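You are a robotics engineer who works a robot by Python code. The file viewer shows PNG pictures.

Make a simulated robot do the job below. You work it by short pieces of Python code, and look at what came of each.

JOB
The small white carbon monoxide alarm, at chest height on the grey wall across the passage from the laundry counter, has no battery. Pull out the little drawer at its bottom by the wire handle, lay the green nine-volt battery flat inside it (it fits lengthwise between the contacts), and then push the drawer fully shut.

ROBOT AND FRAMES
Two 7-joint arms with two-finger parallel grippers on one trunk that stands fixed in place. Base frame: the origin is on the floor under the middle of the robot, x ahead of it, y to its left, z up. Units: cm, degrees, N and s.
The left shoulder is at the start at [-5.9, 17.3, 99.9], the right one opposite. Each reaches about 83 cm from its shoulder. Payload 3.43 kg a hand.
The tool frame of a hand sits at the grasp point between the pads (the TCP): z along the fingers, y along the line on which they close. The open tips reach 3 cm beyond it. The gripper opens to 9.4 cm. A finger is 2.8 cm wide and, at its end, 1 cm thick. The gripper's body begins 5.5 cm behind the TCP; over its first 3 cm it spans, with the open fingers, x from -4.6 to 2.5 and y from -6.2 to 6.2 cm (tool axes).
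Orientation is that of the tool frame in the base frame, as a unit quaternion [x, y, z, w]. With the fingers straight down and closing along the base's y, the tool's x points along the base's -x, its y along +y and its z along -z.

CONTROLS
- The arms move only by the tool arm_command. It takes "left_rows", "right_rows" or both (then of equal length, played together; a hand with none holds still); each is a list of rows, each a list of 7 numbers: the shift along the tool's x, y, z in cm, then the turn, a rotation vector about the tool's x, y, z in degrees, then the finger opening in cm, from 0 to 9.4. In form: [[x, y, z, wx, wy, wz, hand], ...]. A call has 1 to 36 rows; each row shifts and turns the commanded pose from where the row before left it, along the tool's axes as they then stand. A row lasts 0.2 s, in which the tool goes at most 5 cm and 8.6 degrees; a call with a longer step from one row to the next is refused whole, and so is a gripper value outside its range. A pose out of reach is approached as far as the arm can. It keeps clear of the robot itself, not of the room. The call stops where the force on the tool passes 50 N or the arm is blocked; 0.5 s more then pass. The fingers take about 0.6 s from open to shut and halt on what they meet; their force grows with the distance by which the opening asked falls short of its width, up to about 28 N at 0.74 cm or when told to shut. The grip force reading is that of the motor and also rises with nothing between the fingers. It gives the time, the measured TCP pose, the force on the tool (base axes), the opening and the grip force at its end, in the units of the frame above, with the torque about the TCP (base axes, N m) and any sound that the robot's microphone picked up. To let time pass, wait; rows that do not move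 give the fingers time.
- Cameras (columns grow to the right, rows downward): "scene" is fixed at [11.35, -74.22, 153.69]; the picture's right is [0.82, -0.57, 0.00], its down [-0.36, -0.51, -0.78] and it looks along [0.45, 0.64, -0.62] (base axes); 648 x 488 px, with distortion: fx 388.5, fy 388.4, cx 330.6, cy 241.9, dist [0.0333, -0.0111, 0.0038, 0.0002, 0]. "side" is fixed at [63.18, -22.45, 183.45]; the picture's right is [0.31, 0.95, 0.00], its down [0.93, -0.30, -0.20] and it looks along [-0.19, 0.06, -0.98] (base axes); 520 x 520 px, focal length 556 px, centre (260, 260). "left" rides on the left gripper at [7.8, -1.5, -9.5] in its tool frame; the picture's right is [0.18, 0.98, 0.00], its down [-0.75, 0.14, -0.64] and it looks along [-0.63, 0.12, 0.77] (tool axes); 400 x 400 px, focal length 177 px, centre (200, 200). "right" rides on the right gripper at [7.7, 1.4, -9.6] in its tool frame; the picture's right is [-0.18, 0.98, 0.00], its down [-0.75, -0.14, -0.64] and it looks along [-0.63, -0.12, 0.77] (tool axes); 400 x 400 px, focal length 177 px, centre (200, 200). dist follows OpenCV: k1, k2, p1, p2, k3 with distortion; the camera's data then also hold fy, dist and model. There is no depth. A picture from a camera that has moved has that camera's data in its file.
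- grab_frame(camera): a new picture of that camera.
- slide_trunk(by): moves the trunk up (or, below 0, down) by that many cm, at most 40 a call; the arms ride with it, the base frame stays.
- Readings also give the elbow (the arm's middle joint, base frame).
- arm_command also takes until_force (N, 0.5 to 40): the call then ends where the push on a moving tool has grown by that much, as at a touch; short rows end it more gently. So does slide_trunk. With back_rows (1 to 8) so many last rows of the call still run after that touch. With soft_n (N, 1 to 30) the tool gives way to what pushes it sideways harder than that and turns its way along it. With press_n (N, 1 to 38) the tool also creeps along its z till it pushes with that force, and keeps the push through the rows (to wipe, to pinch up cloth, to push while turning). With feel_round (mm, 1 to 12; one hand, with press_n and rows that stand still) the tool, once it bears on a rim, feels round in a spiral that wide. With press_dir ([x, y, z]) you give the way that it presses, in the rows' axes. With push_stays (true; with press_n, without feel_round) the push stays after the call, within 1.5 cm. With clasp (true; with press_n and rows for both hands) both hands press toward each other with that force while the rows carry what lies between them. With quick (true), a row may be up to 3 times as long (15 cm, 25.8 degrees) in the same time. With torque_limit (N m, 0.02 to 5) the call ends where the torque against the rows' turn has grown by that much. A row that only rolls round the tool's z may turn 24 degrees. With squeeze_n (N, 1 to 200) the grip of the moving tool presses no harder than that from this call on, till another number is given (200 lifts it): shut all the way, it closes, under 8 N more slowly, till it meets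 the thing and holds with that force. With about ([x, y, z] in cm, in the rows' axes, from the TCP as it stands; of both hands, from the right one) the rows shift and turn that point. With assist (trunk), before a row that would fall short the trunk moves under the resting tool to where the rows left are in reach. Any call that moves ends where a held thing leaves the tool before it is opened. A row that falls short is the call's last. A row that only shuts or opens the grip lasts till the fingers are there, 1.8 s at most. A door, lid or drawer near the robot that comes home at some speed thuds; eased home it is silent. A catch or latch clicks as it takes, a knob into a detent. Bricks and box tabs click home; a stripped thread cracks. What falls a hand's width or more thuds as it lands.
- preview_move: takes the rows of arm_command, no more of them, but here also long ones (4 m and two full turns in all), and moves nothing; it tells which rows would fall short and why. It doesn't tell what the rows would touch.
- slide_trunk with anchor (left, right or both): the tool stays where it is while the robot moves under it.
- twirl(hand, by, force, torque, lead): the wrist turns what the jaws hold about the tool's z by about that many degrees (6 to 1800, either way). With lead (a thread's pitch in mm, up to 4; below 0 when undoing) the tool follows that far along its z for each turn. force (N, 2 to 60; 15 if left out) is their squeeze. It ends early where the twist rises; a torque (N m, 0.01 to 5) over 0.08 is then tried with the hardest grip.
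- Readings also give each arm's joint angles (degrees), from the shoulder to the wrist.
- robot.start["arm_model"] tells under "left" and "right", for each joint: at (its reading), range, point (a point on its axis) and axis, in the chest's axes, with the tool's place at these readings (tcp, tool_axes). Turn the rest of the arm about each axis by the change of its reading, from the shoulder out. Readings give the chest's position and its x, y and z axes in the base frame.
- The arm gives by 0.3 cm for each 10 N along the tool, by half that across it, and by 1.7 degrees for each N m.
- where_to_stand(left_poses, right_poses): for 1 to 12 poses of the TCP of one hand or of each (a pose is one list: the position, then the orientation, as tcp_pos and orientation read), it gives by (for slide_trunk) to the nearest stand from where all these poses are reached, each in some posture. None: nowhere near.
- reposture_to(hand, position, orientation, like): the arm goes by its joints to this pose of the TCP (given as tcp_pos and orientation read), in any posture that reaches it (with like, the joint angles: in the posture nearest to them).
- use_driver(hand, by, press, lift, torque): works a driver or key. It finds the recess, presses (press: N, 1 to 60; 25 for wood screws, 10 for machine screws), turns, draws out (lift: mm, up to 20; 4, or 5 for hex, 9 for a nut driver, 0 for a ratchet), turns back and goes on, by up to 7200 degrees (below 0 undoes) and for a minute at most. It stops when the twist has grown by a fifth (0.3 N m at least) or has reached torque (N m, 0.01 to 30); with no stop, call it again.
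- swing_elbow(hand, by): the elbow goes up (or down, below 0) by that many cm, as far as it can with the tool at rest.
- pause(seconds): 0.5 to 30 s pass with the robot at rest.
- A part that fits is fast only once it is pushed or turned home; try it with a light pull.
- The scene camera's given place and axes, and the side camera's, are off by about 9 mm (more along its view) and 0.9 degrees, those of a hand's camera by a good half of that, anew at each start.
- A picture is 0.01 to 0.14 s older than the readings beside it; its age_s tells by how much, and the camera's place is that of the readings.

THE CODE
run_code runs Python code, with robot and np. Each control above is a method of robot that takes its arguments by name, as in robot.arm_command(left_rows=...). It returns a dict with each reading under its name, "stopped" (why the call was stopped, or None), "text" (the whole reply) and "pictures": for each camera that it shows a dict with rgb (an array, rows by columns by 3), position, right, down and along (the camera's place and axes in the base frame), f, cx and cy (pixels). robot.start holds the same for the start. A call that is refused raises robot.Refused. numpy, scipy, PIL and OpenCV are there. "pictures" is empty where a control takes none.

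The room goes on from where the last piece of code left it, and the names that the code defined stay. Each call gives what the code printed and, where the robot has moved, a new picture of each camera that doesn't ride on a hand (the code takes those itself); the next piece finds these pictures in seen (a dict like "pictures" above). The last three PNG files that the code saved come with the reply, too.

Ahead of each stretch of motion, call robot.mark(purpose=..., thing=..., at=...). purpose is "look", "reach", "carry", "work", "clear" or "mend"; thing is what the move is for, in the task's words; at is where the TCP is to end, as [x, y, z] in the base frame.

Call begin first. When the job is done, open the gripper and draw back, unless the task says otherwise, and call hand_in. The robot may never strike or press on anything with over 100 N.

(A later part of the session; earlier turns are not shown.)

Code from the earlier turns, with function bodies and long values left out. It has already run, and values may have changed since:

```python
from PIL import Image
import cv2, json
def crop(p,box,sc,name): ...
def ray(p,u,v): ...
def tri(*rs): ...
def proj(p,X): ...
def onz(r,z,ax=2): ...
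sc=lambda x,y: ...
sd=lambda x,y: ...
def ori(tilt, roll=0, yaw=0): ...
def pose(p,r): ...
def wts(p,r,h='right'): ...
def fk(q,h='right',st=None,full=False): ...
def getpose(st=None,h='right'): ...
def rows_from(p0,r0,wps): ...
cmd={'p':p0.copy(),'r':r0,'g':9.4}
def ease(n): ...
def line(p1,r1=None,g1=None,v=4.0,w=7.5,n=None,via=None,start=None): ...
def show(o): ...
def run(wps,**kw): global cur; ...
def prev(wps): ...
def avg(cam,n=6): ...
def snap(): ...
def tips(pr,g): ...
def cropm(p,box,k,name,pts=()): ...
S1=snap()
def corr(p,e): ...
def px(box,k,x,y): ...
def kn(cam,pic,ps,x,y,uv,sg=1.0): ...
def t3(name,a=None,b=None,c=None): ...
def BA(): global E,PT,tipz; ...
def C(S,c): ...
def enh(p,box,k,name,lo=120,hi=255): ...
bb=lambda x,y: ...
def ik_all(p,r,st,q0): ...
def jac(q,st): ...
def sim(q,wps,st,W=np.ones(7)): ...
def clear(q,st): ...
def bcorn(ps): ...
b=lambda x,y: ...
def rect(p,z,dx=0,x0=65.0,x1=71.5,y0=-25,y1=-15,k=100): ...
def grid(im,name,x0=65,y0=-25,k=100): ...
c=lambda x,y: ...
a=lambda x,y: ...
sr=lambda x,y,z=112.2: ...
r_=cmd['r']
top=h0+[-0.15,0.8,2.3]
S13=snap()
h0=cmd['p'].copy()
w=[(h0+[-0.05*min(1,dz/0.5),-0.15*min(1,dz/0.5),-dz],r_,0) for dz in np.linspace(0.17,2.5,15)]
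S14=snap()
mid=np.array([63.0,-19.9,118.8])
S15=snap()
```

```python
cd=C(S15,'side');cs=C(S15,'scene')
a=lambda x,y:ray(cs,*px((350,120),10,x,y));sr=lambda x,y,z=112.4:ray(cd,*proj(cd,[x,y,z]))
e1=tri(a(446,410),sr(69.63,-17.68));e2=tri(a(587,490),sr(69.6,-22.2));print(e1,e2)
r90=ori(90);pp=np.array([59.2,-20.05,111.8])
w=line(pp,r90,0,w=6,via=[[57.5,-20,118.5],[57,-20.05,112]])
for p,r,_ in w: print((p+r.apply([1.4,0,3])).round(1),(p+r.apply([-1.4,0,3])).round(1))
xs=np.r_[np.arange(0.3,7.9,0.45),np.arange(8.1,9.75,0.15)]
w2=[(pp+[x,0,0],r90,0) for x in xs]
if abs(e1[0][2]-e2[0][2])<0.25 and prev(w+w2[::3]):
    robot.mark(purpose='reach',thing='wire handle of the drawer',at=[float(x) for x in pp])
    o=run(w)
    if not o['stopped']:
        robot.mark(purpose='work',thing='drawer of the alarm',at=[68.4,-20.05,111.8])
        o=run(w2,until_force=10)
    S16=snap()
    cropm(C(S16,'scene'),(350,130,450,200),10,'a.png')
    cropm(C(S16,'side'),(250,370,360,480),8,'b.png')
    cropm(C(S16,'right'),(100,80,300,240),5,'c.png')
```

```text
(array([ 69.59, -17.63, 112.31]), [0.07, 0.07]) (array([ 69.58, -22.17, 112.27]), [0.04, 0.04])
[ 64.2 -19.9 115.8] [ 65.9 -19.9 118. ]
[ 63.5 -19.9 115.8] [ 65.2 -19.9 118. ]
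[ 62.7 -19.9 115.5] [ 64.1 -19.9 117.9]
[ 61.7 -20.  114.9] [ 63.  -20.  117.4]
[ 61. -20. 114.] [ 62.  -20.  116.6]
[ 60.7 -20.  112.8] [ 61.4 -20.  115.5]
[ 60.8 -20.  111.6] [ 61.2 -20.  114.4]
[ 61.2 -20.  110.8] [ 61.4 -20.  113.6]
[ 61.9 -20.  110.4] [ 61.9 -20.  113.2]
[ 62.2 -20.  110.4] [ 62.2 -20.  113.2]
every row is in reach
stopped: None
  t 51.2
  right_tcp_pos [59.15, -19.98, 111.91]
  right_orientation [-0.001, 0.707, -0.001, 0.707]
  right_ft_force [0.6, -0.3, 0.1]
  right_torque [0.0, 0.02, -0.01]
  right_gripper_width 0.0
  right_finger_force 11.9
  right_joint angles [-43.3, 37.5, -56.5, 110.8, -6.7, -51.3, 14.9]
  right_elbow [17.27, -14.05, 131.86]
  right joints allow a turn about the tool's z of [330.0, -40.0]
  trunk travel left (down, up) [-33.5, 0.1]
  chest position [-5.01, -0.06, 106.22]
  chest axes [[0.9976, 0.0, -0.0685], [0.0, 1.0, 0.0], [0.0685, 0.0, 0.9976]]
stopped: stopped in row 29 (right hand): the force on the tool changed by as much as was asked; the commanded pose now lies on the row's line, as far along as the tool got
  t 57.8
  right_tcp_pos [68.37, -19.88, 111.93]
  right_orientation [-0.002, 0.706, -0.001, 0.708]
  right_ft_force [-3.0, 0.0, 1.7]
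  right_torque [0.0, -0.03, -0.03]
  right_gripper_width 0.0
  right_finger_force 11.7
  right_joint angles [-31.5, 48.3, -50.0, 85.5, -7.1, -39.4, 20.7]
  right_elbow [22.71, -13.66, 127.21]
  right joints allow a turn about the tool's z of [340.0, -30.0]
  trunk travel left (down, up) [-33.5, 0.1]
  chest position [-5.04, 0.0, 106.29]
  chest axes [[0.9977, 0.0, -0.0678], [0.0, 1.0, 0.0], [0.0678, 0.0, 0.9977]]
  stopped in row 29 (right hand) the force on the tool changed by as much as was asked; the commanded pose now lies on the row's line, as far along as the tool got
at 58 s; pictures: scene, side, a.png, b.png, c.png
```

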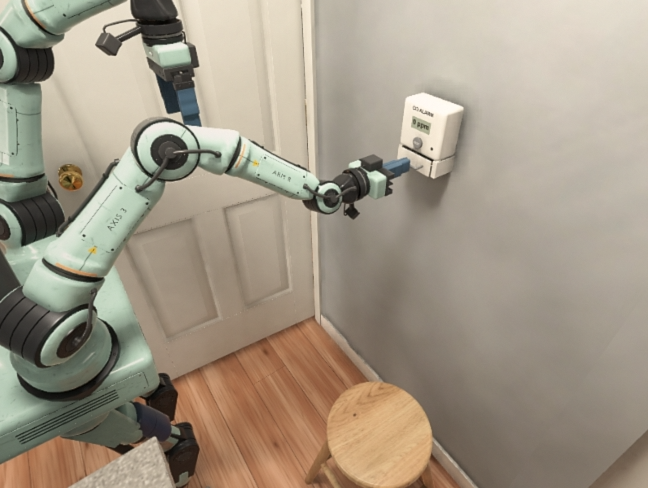

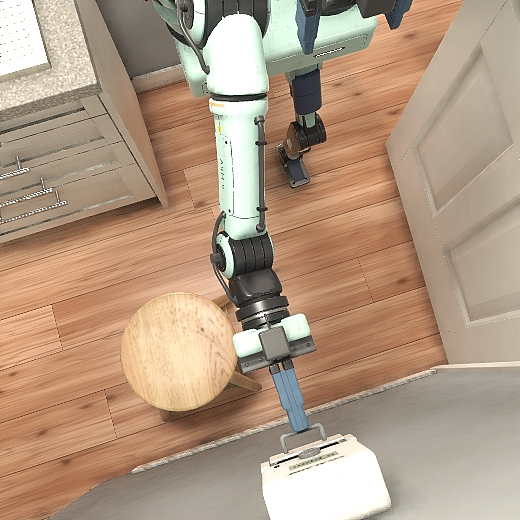

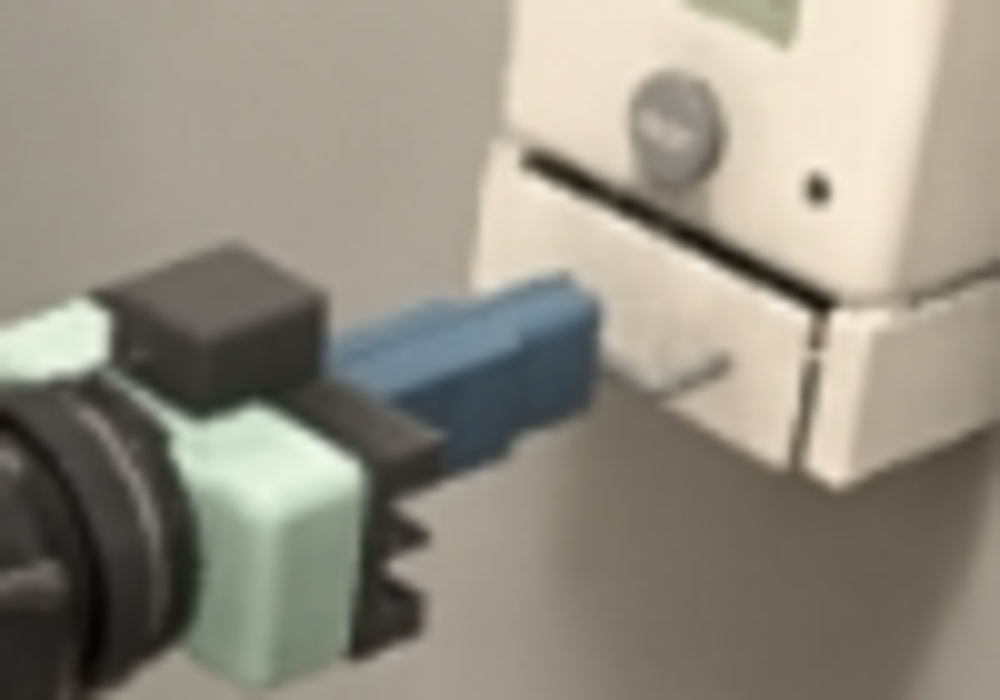

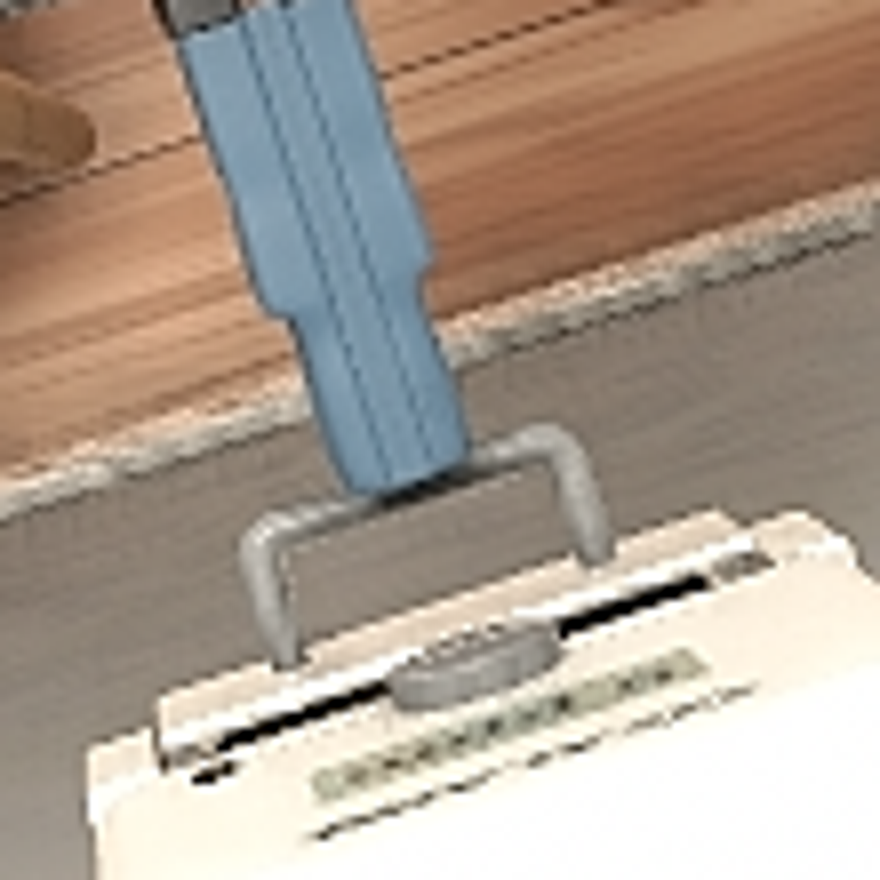

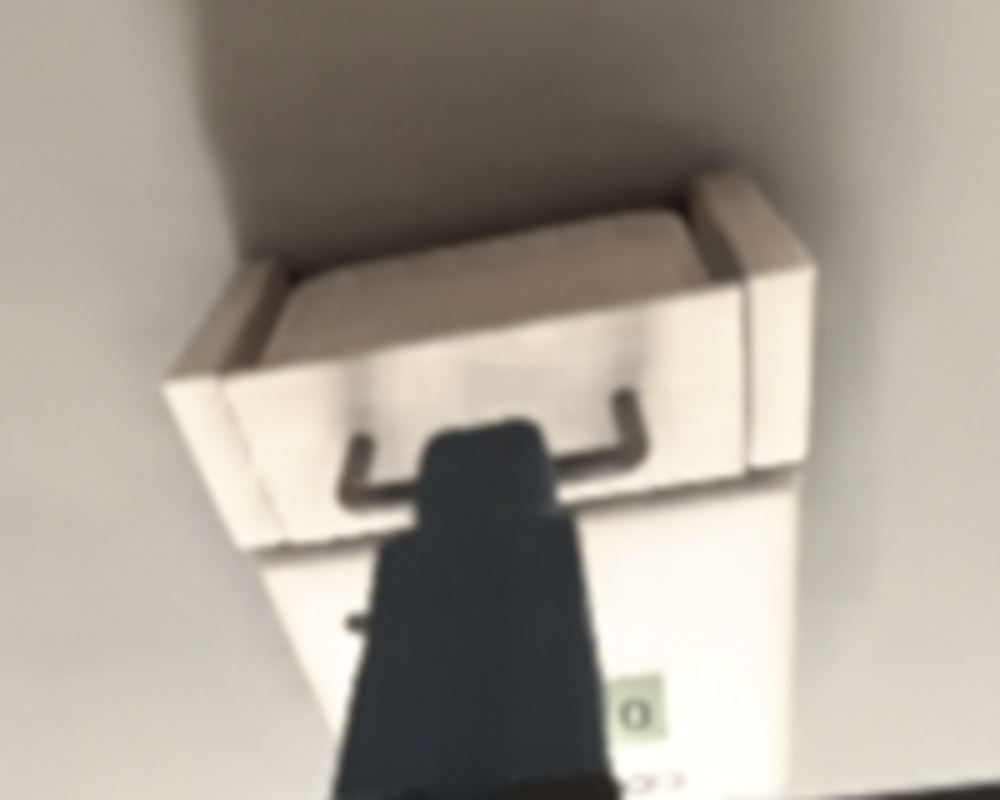

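```python
end=np.array([55.0,-20.0,112.0])
robot.mark(purpose='clear',thing='drawer of the alarm',at=[float(x) for x in end])
w=line(end,r90,0,n=8)
w=[(p,r,g) for (p,r,_),g in zip(w,(0,0,2,4.5,7,9.4,9.4,9.4))]
o=run(w)
S17=snap()
k=dict(x0=70,x1=76,y0=-26,y1=-14,k=80)
A=rect(C(S1,'side'),111.8,**k);B=rect(C(S17,'side'),111.8,**k)
Image.fromarray(np.clip(np.vstack([A,B]),0,255).astype(np.uint8)).save('b.png')
print('handle shift cm',np.array(cv2.phaseCorrelate(A[60:260,230:740].mean(2),B[60:260,230:740].mean(2),cv2.createHanningWindow((510,200),cv2.CV_32F))[0])/80)
cropm(C(S17,'scene'),(380,80,480,190),9,'a.png')
```

```text
stopped: None
  t 59.9
  right_tcp_pos [55.11, -19.89, 112.11]
  right_orientation [-0.001, 0.707, -0.001, 0.707]
  right_ft_force [-0.4, -0.1, -0.2]
  right_torque [0.02, 0.01, -0.04]
  right_gripper_width 9.39
  right_finger_force 0.1
  right_joint angles [-47.3, 31.1, -57.5, 120.0, -6.2, -54.6, 9.6]
  right_elbow [14.34, -15.98, 133.87]
  right joints allow a turn about the tool's z of [190.0, -290.0]
  trunk travel left (down, up) [-33.5, 0.1]
  chest position [-4.99, 0.0, 106.29]
  chest axes [[0.9976, 0.0, -0.0688], [0.0, 1.0, 0.0], [0.0688, 0.0, 0.9976]]
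handle shift cm [ 9.89876647e-05 -1.06361517e-04]
at 60 s; pictures: scene, side, b.png, a.png
```

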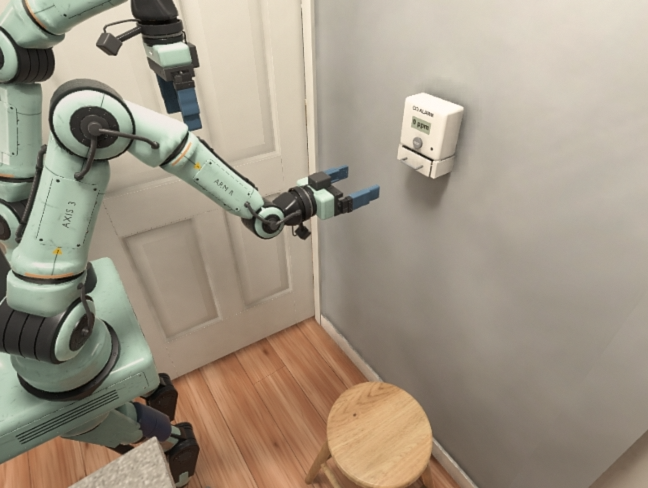

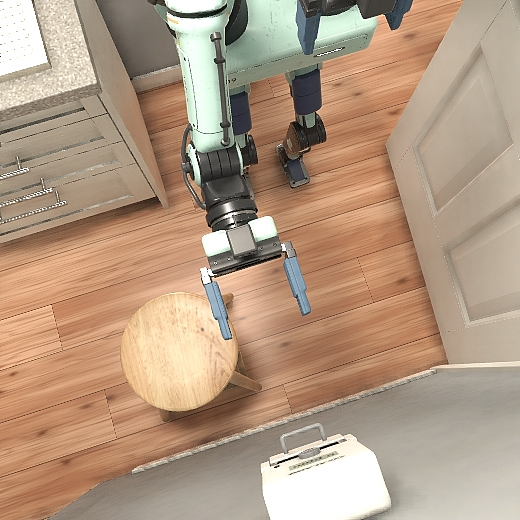

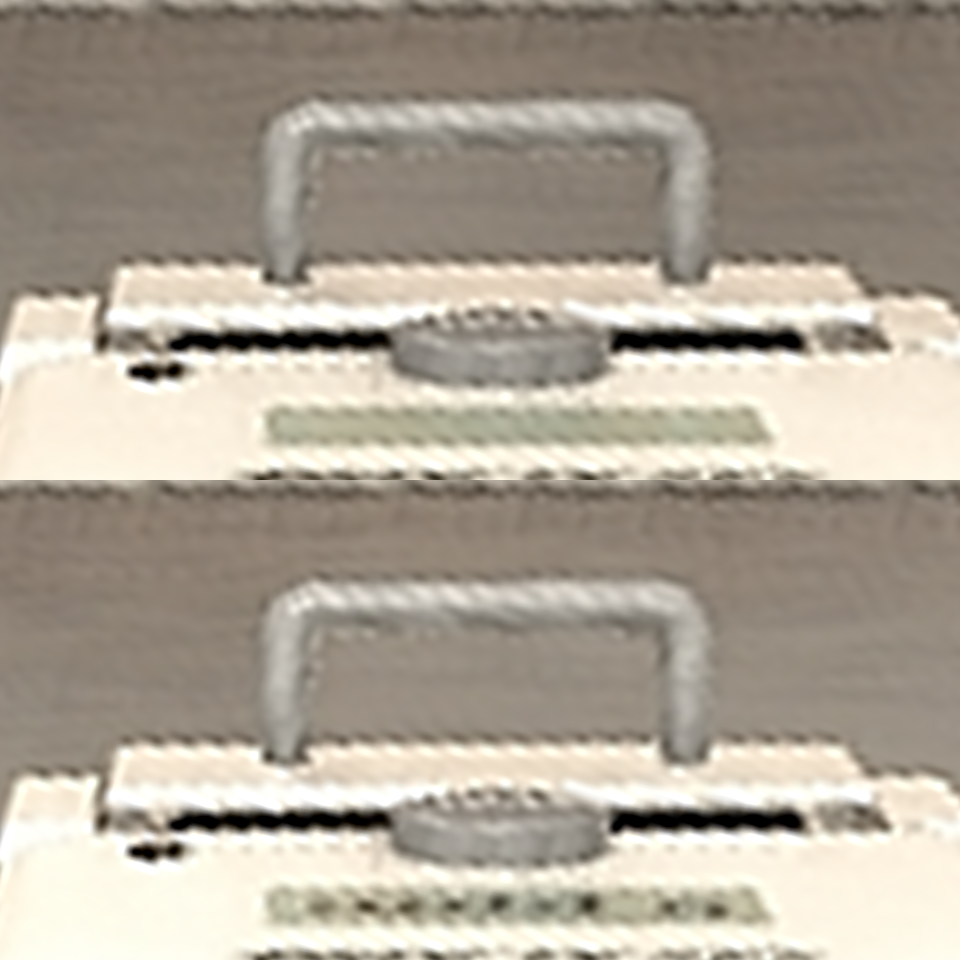

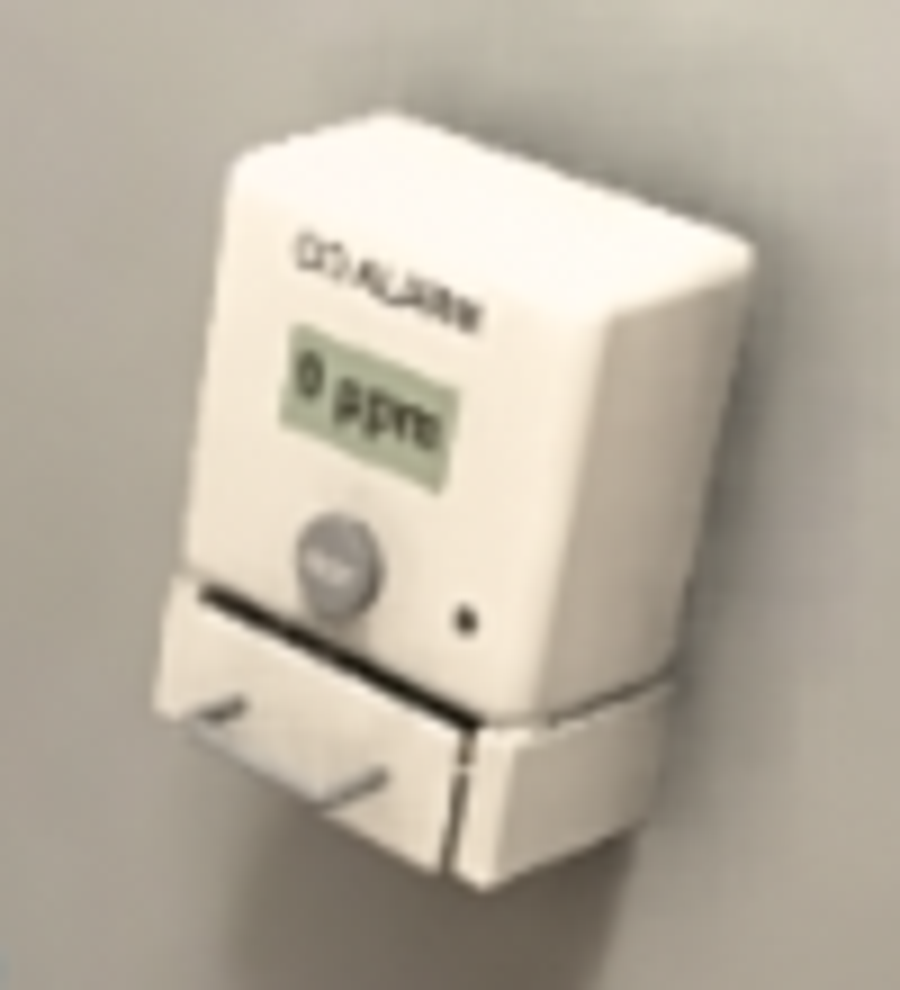

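Request:
hand_in()

```text
Handed in.
```

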